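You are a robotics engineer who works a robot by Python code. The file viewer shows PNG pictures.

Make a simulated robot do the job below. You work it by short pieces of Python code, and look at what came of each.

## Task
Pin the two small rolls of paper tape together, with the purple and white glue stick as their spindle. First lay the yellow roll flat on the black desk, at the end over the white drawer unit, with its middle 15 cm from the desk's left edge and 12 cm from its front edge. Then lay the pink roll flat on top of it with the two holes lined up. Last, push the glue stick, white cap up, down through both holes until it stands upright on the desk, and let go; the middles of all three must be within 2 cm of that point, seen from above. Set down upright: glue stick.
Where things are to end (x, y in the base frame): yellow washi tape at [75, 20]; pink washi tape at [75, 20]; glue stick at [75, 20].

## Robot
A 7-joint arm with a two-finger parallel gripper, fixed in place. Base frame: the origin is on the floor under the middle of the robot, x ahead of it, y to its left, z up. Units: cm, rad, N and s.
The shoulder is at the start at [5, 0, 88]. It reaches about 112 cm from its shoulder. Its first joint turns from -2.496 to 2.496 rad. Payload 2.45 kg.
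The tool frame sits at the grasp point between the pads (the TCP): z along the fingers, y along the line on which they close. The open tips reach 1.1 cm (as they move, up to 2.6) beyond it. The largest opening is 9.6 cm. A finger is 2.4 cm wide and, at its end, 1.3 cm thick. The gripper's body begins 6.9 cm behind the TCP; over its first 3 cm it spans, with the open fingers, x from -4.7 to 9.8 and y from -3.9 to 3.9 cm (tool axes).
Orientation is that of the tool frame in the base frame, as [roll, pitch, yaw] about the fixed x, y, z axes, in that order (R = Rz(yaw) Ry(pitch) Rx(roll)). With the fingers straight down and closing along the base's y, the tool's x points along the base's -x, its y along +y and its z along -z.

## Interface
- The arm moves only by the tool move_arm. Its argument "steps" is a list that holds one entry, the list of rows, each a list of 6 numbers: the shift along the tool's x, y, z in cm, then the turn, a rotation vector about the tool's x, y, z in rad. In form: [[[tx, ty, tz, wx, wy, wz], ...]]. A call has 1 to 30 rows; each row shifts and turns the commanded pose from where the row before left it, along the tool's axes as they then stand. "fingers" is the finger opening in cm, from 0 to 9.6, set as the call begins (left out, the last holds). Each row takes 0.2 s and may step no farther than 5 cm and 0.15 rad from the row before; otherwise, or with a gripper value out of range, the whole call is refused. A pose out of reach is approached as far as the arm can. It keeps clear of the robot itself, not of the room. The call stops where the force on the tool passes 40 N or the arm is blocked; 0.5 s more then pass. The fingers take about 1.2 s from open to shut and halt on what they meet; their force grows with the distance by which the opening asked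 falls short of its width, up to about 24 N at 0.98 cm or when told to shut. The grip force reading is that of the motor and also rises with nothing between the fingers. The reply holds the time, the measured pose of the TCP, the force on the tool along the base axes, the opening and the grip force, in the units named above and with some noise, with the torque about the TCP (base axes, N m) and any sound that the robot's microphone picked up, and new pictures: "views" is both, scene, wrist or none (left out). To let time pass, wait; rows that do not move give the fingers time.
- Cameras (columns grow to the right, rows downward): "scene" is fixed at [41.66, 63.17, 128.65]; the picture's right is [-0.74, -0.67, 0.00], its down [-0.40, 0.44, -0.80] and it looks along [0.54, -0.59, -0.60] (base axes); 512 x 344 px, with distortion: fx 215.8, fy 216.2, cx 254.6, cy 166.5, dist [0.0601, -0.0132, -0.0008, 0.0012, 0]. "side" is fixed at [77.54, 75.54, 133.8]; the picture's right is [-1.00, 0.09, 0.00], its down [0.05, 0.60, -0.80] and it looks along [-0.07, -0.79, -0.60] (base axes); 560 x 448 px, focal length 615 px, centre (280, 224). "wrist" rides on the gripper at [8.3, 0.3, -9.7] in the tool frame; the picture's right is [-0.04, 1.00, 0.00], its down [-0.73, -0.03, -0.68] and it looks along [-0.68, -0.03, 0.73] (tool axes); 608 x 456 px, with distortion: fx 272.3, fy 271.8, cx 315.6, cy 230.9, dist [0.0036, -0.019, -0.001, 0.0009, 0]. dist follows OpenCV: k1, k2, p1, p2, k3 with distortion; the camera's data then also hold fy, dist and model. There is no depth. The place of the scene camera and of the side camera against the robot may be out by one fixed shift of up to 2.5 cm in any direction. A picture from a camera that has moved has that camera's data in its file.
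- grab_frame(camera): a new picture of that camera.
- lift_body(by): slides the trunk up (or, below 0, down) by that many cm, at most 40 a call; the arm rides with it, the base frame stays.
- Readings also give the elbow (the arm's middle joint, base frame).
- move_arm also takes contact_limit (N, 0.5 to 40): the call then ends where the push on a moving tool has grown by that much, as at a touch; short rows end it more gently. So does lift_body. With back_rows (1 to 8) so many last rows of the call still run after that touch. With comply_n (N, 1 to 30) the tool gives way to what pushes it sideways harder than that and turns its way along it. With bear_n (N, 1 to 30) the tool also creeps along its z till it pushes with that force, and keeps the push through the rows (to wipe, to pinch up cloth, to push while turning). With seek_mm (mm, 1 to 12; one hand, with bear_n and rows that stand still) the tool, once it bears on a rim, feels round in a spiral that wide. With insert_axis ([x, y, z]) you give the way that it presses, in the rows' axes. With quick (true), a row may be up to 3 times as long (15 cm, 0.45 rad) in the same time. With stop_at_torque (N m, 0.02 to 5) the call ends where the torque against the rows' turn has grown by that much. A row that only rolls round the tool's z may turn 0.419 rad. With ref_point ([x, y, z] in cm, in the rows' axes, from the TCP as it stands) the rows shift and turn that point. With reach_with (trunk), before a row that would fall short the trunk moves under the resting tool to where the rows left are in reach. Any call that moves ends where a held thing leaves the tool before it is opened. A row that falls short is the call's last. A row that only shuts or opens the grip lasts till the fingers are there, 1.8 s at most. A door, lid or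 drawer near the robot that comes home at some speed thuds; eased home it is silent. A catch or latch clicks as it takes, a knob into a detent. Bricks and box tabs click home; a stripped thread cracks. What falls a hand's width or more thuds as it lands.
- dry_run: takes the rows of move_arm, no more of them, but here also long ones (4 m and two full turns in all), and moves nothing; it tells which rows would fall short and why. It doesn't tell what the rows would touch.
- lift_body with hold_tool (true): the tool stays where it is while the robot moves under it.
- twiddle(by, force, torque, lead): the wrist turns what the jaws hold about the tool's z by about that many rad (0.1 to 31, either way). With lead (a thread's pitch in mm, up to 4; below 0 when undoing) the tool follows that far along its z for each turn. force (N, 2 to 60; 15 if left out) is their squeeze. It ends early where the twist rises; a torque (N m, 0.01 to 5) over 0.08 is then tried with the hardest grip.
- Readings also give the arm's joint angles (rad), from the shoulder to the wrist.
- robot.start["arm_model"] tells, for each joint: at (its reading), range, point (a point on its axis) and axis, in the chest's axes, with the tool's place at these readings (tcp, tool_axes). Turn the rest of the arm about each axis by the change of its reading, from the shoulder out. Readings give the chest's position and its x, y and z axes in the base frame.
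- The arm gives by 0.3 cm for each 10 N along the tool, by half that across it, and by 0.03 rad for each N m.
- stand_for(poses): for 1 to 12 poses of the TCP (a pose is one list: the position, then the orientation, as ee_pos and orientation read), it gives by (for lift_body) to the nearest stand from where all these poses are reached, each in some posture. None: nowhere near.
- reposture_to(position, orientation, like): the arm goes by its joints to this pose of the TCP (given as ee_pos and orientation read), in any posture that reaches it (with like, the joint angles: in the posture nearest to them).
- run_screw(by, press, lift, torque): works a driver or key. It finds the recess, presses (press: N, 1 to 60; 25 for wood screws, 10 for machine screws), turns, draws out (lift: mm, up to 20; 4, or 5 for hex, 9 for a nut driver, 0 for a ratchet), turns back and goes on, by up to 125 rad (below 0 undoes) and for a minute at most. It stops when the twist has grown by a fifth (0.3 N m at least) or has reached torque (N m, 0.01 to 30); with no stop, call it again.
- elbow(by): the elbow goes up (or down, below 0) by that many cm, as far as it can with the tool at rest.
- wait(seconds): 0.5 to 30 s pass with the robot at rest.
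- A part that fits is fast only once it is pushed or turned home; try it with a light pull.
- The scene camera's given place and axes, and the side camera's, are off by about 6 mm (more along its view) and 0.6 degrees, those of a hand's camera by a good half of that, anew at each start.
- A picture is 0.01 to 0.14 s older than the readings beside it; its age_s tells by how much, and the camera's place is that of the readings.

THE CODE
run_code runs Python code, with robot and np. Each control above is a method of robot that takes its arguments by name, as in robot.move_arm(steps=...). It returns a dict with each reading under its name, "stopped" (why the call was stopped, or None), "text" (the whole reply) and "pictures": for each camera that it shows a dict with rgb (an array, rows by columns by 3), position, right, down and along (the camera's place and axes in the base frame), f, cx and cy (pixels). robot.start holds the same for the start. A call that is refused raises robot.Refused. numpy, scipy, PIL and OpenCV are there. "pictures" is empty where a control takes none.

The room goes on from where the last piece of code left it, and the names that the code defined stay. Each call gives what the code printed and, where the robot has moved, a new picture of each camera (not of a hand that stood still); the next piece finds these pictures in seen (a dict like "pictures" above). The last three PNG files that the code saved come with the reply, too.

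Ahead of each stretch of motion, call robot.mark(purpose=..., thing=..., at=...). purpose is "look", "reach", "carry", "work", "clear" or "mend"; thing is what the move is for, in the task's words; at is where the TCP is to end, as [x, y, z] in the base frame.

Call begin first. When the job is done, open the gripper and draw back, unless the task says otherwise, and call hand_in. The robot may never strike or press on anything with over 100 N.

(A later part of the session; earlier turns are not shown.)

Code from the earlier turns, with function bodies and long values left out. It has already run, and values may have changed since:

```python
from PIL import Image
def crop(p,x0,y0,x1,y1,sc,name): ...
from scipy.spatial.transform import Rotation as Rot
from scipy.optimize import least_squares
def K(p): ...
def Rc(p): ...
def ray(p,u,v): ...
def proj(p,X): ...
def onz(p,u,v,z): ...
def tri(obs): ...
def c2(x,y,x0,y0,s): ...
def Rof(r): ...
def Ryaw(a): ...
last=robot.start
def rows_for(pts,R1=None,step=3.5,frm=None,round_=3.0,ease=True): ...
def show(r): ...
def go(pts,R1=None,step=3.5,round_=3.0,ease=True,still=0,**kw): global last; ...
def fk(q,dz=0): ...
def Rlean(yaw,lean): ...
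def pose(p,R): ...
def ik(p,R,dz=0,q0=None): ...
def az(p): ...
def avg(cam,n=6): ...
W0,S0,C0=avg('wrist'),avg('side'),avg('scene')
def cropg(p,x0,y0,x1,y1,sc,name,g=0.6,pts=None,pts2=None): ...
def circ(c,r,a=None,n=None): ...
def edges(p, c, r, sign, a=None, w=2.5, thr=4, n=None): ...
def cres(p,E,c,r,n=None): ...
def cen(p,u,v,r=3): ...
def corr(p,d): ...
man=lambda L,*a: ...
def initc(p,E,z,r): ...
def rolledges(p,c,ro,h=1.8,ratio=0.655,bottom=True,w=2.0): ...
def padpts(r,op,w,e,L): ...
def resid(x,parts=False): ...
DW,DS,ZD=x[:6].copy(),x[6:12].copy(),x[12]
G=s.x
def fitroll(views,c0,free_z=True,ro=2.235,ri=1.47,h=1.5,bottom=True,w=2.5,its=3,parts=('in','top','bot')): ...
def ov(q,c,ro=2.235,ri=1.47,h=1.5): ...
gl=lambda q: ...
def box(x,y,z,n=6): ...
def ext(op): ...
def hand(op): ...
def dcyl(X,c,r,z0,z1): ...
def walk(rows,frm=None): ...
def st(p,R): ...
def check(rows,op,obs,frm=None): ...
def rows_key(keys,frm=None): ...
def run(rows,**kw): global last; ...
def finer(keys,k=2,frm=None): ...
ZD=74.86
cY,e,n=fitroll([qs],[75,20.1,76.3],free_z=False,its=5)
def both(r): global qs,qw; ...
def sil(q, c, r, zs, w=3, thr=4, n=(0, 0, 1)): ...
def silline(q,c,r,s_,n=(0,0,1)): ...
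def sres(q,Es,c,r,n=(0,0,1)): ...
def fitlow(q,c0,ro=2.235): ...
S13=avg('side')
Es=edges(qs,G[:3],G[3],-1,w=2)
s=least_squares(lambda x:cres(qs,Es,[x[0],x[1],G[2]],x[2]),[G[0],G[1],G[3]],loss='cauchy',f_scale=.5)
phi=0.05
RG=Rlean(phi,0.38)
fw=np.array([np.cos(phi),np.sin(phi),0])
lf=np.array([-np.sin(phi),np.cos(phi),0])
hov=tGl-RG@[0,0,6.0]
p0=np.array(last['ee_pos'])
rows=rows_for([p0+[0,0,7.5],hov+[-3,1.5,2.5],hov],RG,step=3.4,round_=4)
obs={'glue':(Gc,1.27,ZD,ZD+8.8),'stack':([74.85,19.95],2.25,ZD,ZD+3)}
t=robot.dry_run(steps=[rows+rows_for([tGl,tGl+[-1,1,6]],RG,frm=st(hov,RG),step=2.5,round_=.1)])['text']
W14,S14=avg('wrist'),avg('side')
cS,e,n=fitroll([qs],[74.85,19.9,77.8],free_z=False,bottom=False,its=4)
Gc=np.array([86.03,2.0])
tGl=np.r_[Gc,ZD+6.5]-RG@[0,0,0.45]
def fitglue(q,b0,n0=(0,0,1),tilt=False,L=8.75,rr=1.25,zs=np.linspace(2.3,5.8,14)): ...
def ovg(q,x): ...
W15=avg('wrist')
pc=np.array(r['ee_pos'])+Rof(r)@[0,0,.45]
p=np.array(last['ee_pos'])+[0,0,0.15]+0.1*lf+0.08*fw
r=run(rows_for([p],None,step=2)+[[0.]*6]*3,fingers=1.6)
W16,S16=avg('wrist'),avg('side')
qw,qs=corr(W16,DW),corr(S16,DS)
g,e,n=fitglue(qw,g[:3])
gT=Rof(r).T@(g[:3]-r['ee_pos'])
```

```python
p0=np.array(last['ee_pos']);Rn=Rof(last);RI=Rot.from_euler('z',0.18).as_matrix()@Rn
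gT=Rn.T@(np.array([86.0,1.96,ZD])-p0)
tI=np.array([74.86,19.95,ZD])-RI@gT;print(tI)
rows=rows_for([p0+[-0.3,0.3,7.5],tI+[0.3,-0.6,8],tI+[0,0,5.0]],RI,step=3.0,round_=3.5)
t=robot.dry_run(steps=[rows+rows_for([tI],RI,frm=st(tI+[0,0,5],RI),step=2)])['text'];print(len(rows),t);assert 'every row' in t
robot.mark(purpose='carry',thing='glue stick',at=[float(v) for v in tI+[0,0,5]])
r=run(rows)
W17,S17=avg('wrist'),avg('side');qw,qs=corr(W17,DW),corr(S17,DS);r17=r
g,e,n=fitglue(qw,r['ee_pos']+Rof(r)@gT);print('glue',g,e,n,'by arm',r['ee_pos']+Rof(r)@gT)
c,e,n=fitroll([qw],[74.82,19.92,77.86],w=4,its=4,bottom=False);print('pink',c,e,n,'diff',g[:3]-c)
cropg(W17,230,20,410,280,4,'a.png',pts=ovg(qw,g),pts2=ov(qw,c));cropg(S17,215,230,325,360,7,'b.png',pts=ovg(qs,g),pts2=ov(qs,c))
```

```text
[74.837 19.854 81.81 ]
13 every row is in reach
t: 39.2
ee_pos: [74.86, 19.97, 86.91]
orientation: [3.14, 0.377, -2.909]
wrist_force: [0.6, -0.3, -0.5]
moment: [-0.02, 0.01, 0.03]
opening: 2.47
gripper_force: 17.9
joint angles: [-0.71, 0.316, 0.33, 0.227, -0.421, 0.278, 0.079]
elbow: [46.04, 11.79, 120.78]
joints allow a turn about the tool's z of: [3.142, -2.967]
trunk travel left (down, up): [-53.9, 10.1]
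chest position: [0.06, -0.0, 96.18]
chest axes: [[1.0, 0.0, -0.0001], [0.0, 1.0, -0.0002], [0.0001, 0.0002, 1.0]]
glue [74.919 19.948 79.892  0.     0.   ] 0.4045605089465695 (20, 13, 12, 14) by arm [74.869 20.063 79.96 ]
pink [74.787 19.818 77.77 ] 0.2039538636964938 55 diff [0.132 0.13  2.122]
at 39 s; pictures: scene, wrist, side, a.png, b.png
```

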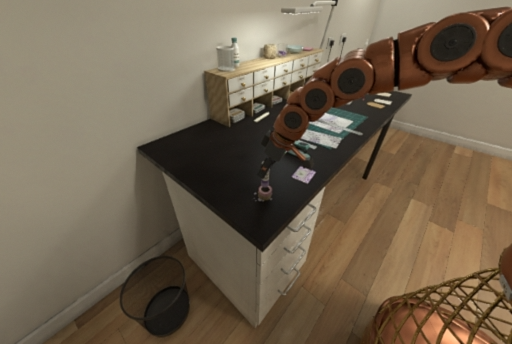

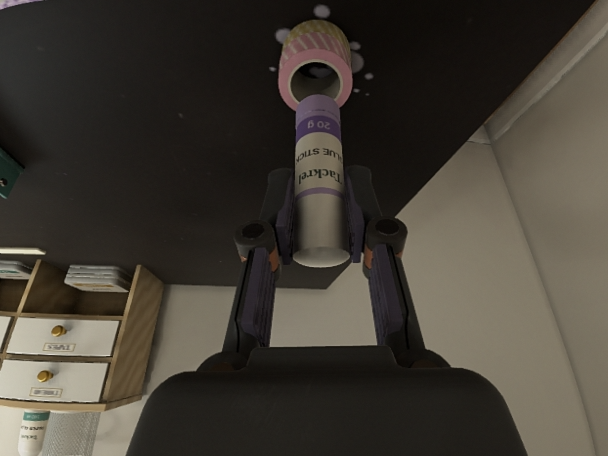

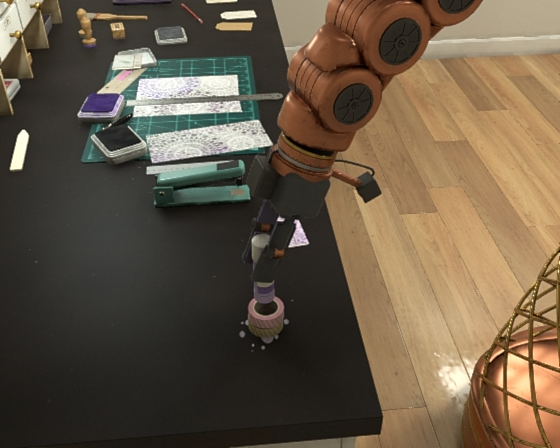

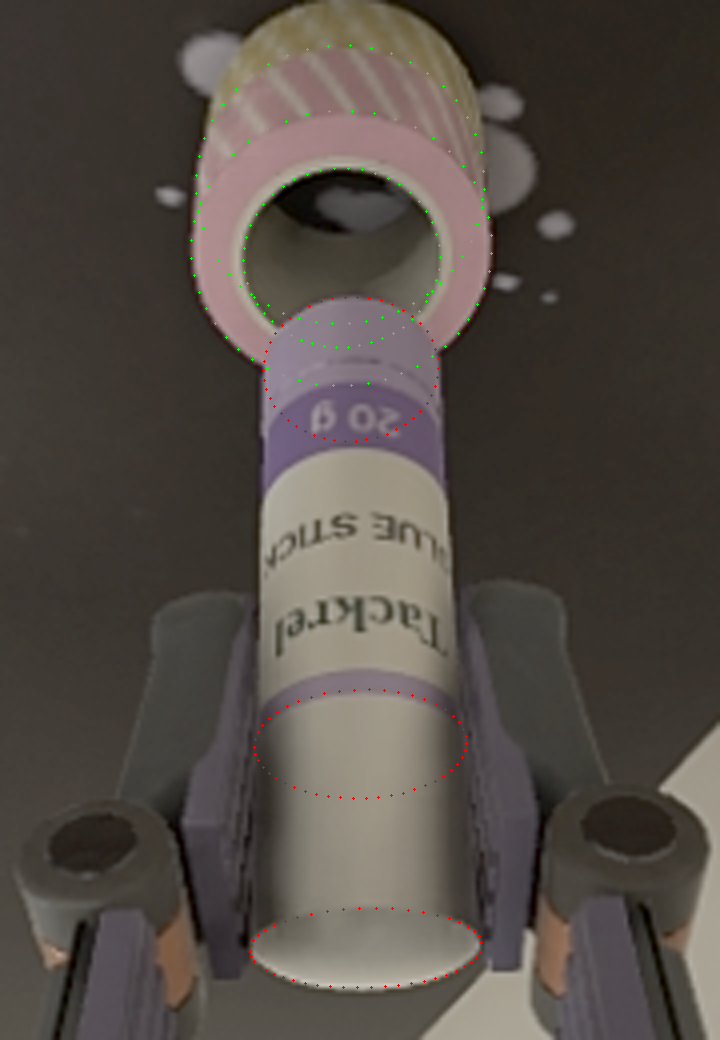

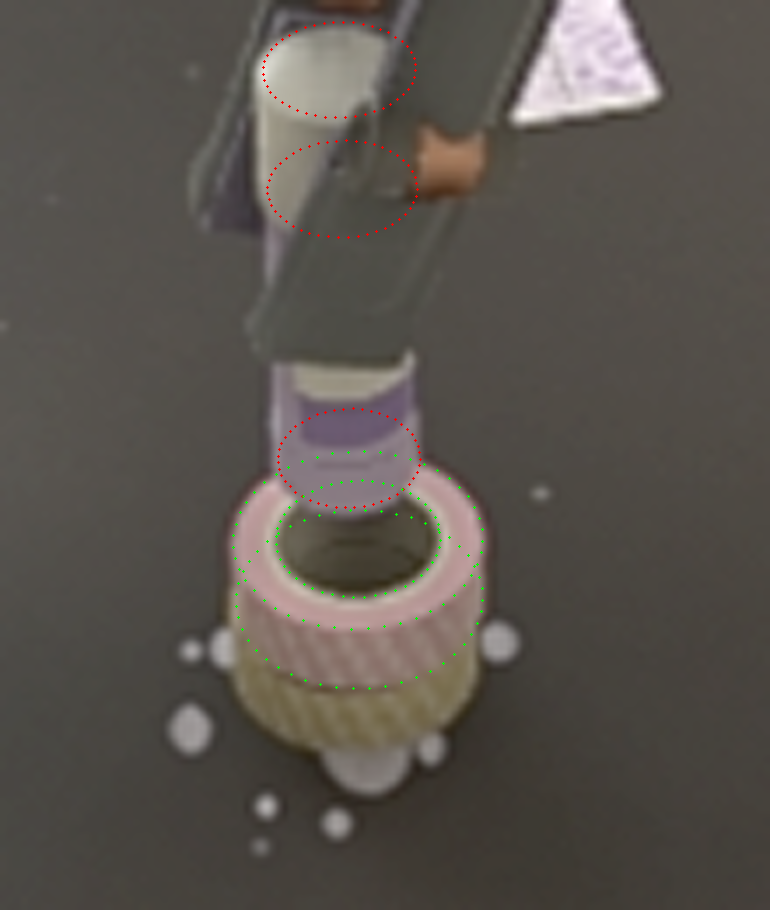

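```python
p=np.array(last['ee_pos'])+[-0.07,-0.04,-1.6]
robot.mark(purpose='carry',thing='glue stick',at=[float(v) for v in p])
r=run(rows_for([p],None,step=0.8))
def look(r):
    global qw,qs
    W,S=avg('wrist'),avg('side');qw,qs=corr(W,DW),corr(S,DS)
    g,e,n=fitglue(qw,r['ee_pos']+Rof(r)@gT);print('glue',g,e,n,'by arm',r['ee_pos']+Rof(r)@gT)
    c,e,n=fitroll([qw],[74.82,19.9,77.82],w=4,its=4,bottom=False);print('pink',c,e,n,'diff',g[:3]-c)
    cropg(W,250,20,390,180,6,'a.png',pts=ovg(qw,g),pts2=ov(qw,c));cropg(S,215,230,325,360,7,'b.png',pts=ovg(qs,g),pts2=ov(qs,c))
    return g,c
g,c=look(r)
```

```text
t: 40.2
ee_pos: [74.81, 19.71, 85.18]
orientation: [3.14, 0.371, -2.91]
wrist_force: [-0.3, -0.5, -0.5]
moment: [0.02, 0.0, -0.01]
opening: 2.47
gripper_force: 17.5
joint angles: [-0.707, 0.323, 0.332, 0.23, -0.419, 0.267, 0.077]
elbow: [46.53, 11.92, 120.09]
joints allow a turn about the tool's z of: [3.142, -2.967]
trunk travel left (down, up): [-53.9, 10.1]
chest position: [0.06, -0.0, 96.17]
chest axes: [[1.0, 0.0, -0.0001], [0.0, 1.0, -0.0002], [0.0001, 0.0002, 1.0]]
glue [74.79  19.87  78.484  0.    -0.   ] 0.40654229060581953 (20, 20, 13, 13) by arm [74.779 19.793 78.23 ]
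pink [74.755 19.922 77.937] 0.19329529244823196 49 diff [ 0.035 -0.052  0.548]
at 40 s; pictures: scene, wrist, side, a.png, b.png
```

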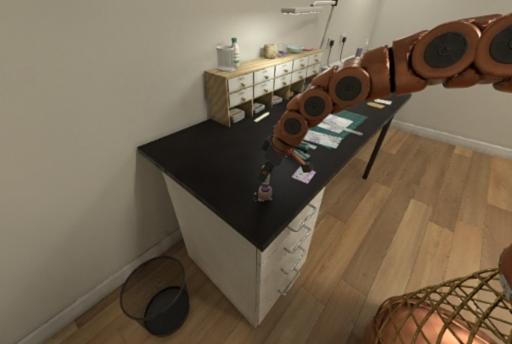

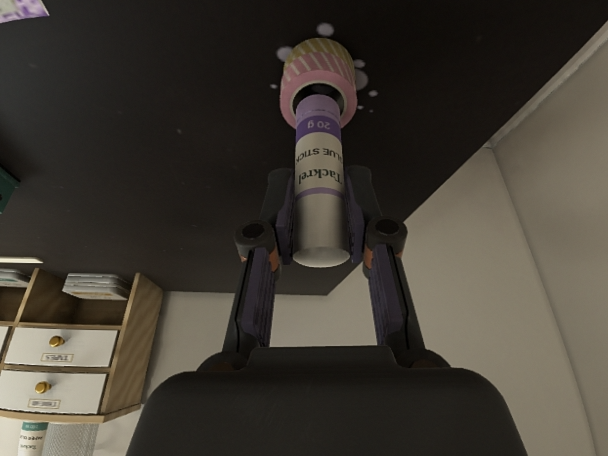

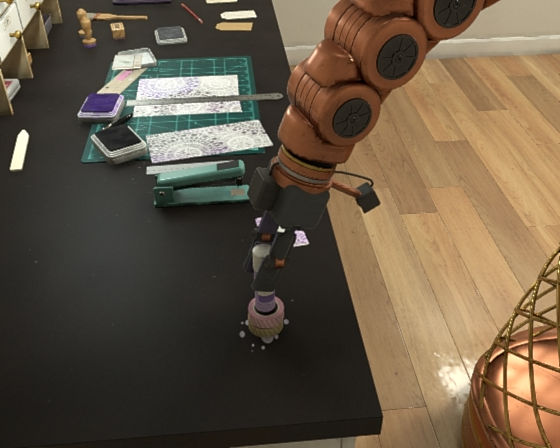

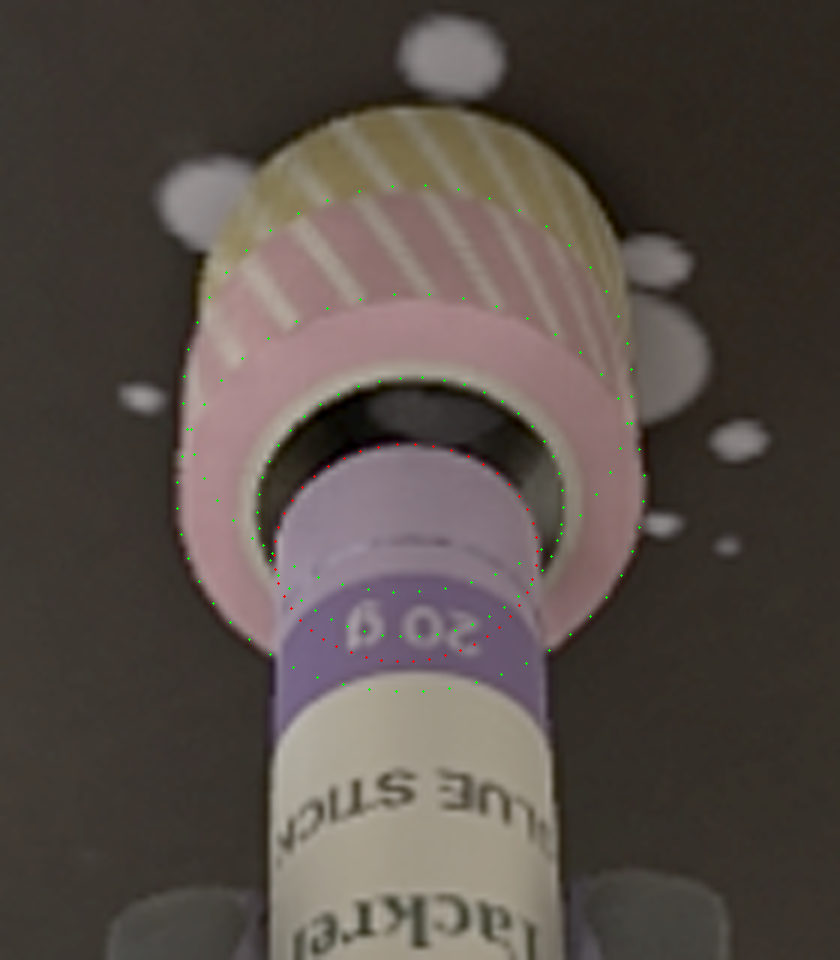

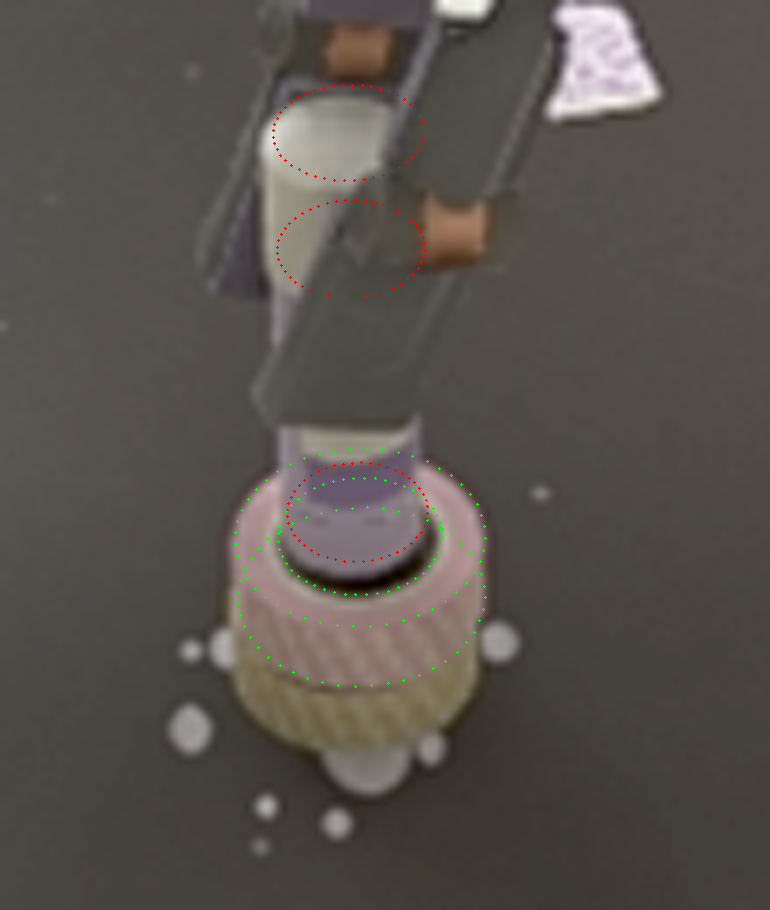

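```python
p0=np.array(last['ee_pos']);Rn=Rof(last)
ks=[(p0+[0,0.08*min(1,z/1.2),-z],Rn) for z in (0.3,0.65,1.05,1.45,1.85,2.25,2.65,3.0,3.25,3.5,3.75)]
robot.mark(purpose='work',thing='glue stick',at=[float(p0[0]),float(p0[1]+0.08),81.8])
r=run(rows_key(ks),contact_limit=3)
g,c=look(r)
```

```text
t: 43.1
ee_pos: [74.94, 20.05, 81.85]
orientation: [-3.141, 0.375, -2.909]
wrist_force: [-0.4, 0.0, 0.4]
moment: [-0.02, -0.01, -0.01]
opening: 2.47
gripper_force: 17.7
joint angles: [-0.705, 0.34, 0.333, 0.237, -0.4, 0.243, 0.075]
elbow: [47.03, 12.47, 117.45]
joints allow a turn about the tool's z of: [3.142, -2.967]
trunk travel left (down, up): [-53.8, 10.2]
chest position: [0.05, -0.0, 96.17]
chest axes: [[1.0, 0.0, 0.0], [0.0, 1.0, -0.0002], [0.0, 0.0002, 1.0]]
stopped in row 11: the force on the tool changed by as much as was asked; the commanded pose now lies on the row's line, as far along as the tool got
glue [74.907 19.995 74.855  0.    -0.   ] 0.402938828995618 (20, 12, 13, 13) by arm [74.939 20.126 74.9  ]
pink [74.704 19.844 77.863] 0.2926092113222366 52 diff [ 0.203  0.151 -3.008]
at 43 s; pictures: scene, wrist, side, a.png, b.png
```

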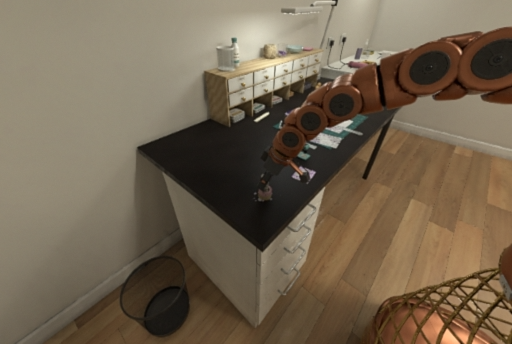

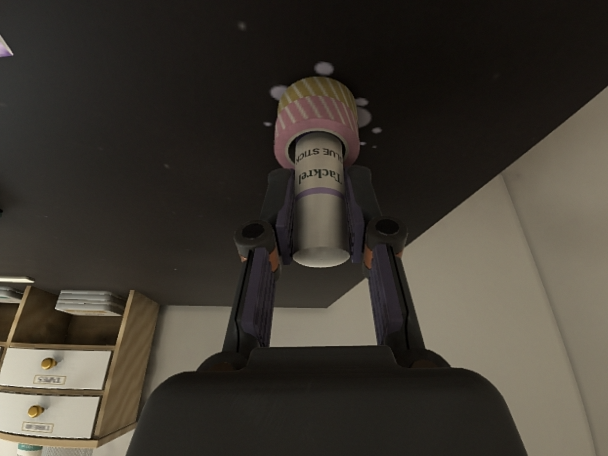

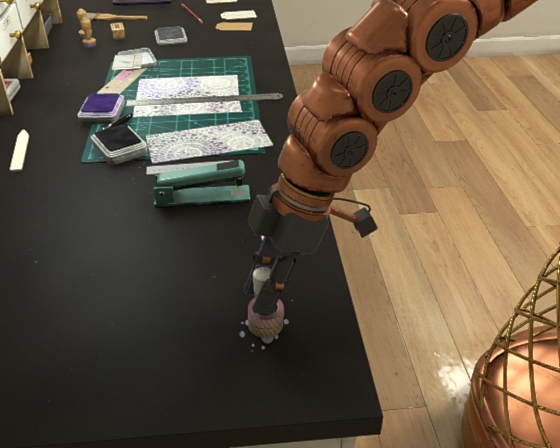

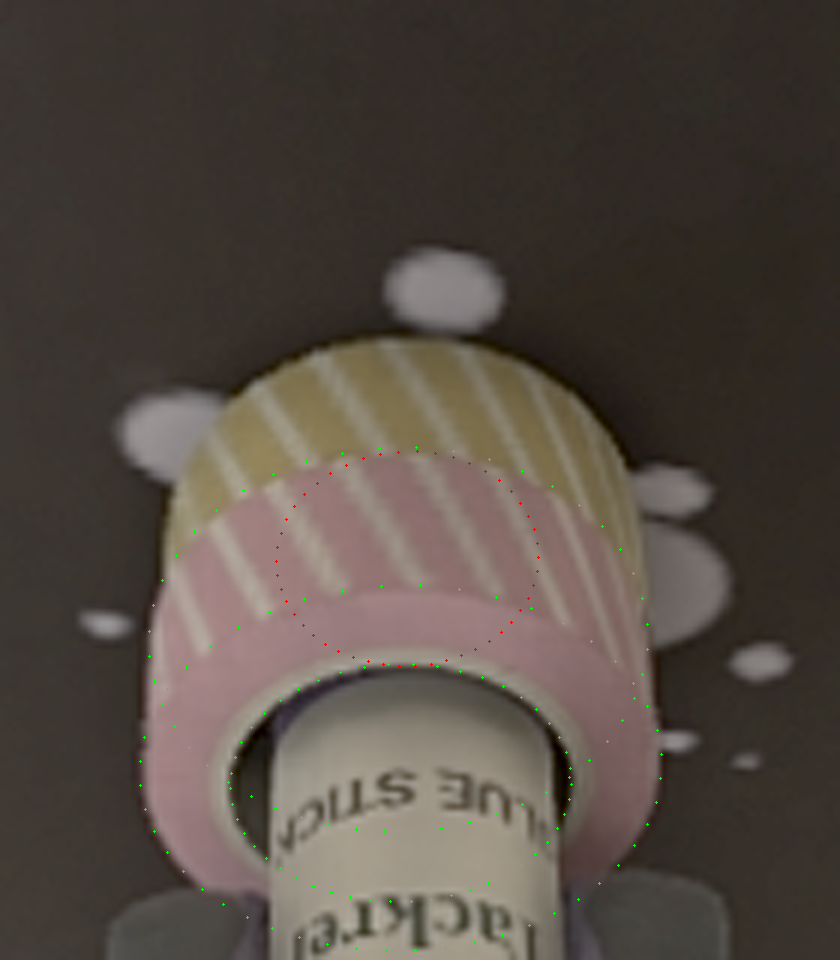

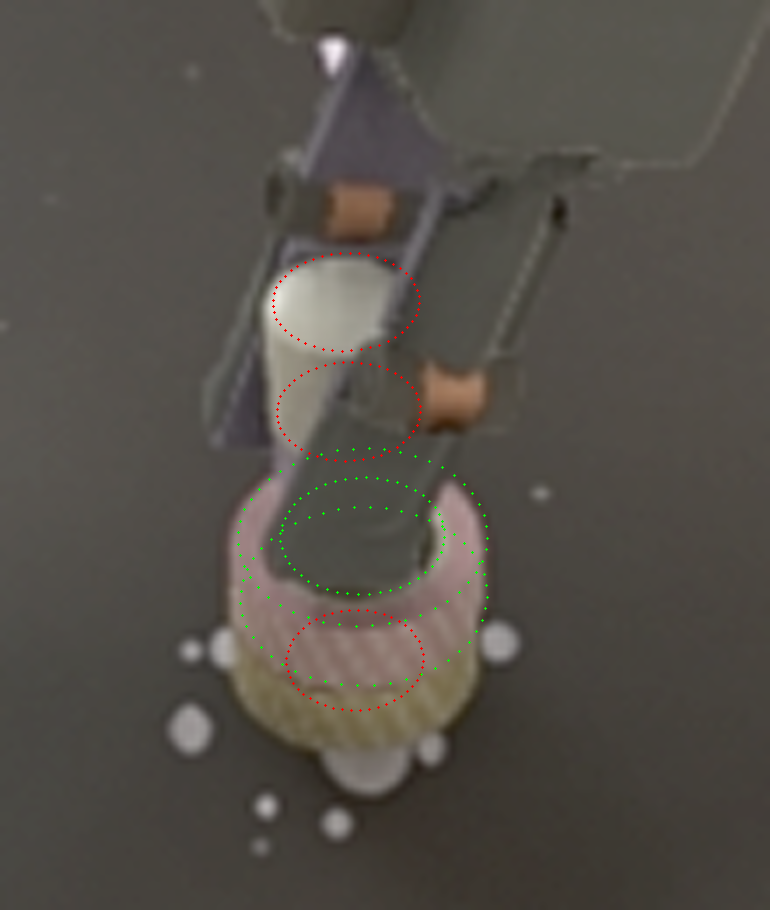

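```python
p0=np.array(last['ee_pos']);p=p0-Rof(last)@[0,0,13]
t=robot.dry_run(steps=[rows_for([p],None,step=3)])['text'];print(t);assert 'every row' in t
robot.mark(purpose='clear',thing='glue stick',at=[float(v) for v in p])
r=run([[0.]*6]*2,fingers=7.0)
r=run(rows_for([p],None,step=3))
W,S,C=avg('wrist'),avg('side'),avg('scene');qw,qs=corr(W,DW),corr(S,DS)
c,e,n=fitroll([qs],[74.82,19.9,77.8],free_z=False,its=4,bottom=False);print('pink',c,e,n)
t0=np.array([74.97,20.02,83.58]);Es=edges(qs,t0,1.27,-1,w=3);Ew=edges(qw,t0,1.27,-1,w=4)
s=least_squares(lambda x:np.r_[cres(qs,Es,x,1.27),cres(qw,Ew,x,1.27)/2],t0,loss='cauchy',f_scale=.5);print('glue top',s.x,'was',G[2])
cropg(S,205,240,335,365,7,'b.png',g=0.8);cropg(W,240,40,400,220,5,'a.png',g=0.8)
Image.fromarray(np.hstack([S0['rgb'],S['rgb']])).save('c.png')
```

```text
every row is in reach
t: 44.2
ee_pos: [74.88, 19.97, 81.76]
orientation: [-3.141, 0.375, -2.909]
wrist_force: [0.1, 0.4, 0.0]
mean force: [0.0, -0.21, 0.28]
moment: [-0.02, 0.04, 0.02]
opening: 7.01
gripper_force: 0.0
joint angles: [-0.703, 0.34, 0.333, 0.237, -0.403, 0.241, 0.077]
elbow: [47.03, 12.47, 117.45]
joints allow a turn about the tool's z of: [3.142, -2.967]
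trunk travel left (down, up): [-53.8, 10.2]
chest position: [0.05, -0.0, 96.17]
chest axes: [[1.0, 0.0, 0.0], [0.0, 1.0, -0.0002], [0.0, 0.0002, 1.0]]
t: 45.9
ee_pos: [70.36, 18.91, 94.06]
orientation: [3.141, 0.377, -2.909]
wrist_force: [1.0, 0.1, 0.2]
moment: [0.03, 0.0, -0.03]
opening: 7.01
gripper_force: 0.0
joint angles: [-0.621, 0.234, 0.278, 0.295, -0.527, 0.281, 0.216]
elbow: [42.29, 8.71, 127.89]
joints allow a turn about the tool's z of: [2.967, -3.142]
trunk travel left (down, up): [-53.8, 10.2]
chest position: [0.05, -0.0, 96.17]
chest axes: [[1.0, 0.0, 0.0], [0.0, 1.0, -0.0002], [0.0, 0.0002, 1.0]]
pink [74.844 19.917 77.8  ] 0.09980677737884139 54
glue top [74.922 19.959 83.49 ] was 83.54916994063413
at 46 s; pictures: scene, wrist, side, b.png, a.png, c.png
```

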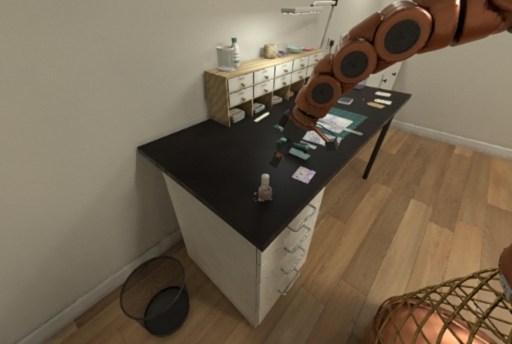

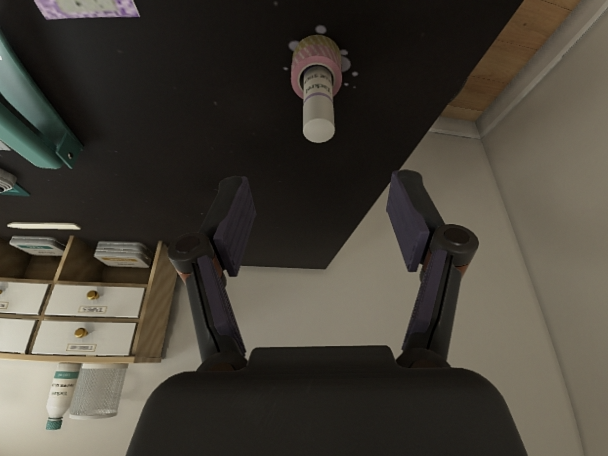

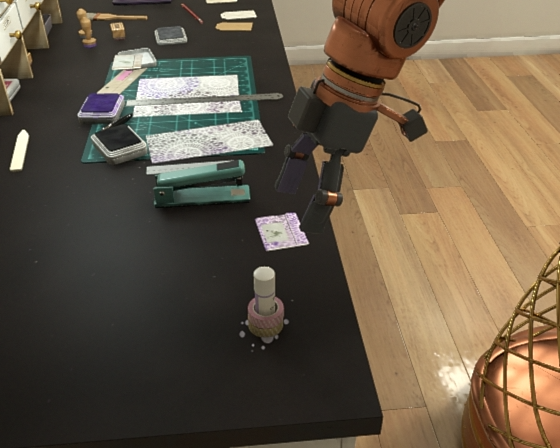

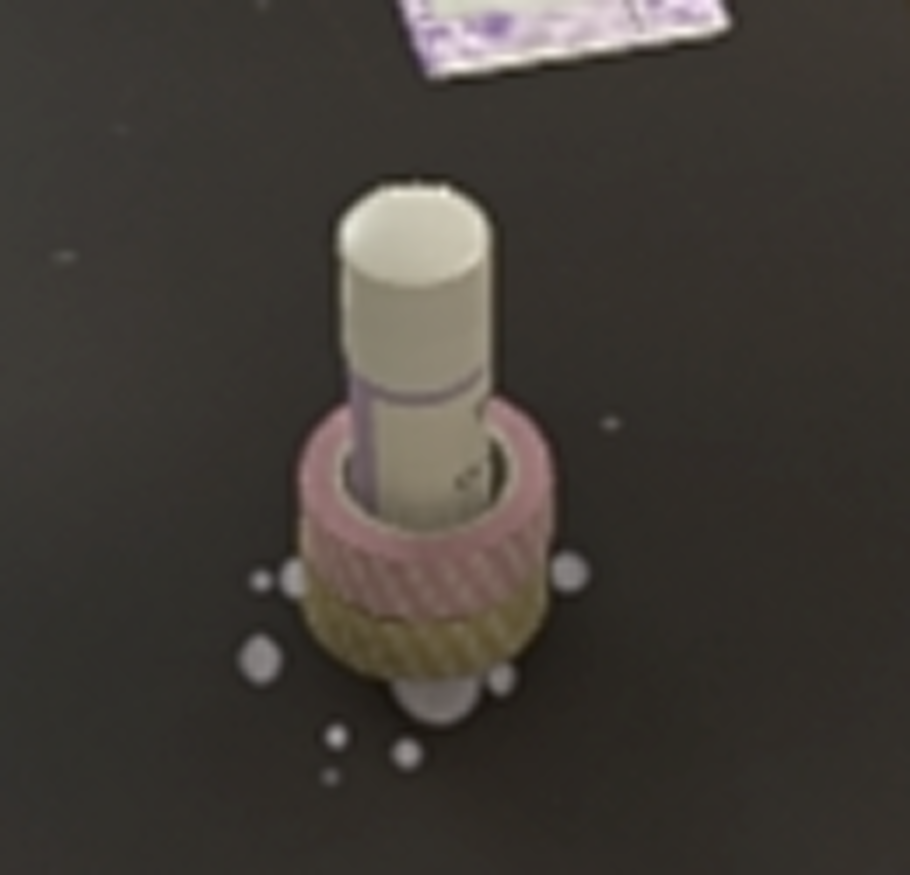

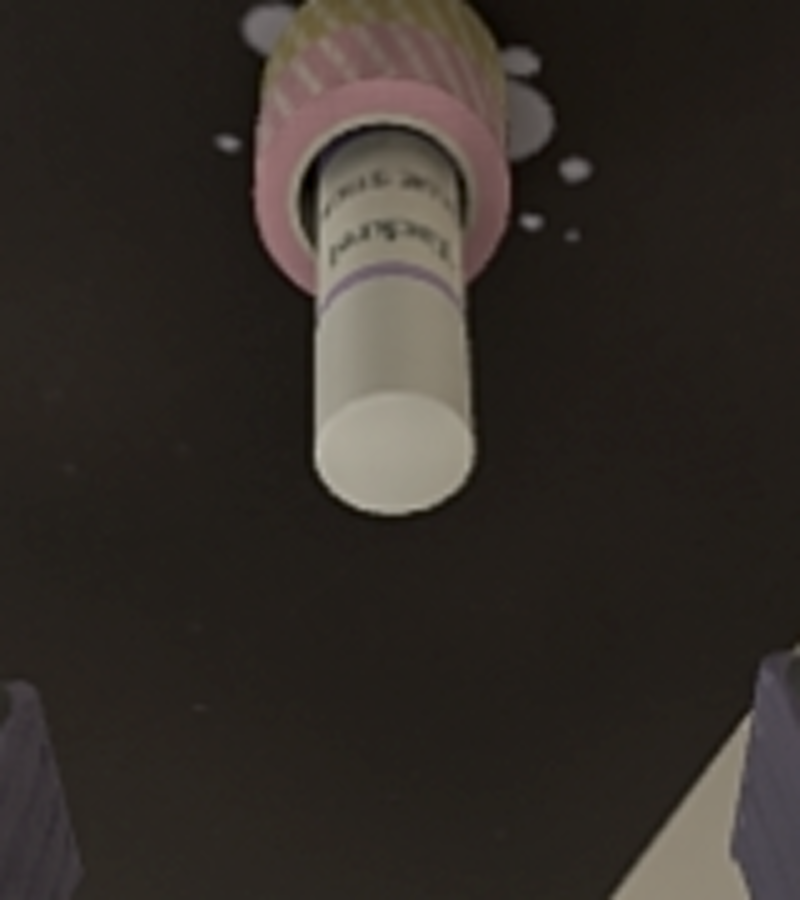

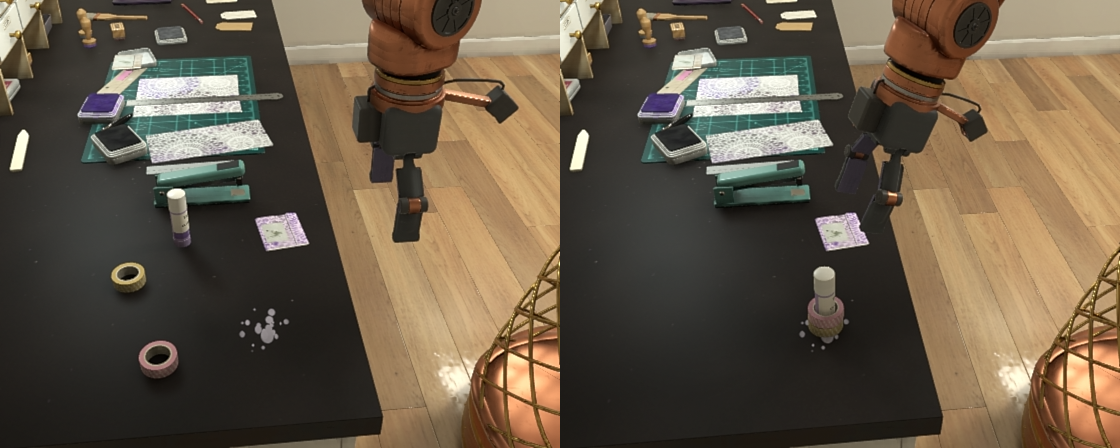

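Request:
hand_in()

```text
Handed in.
```

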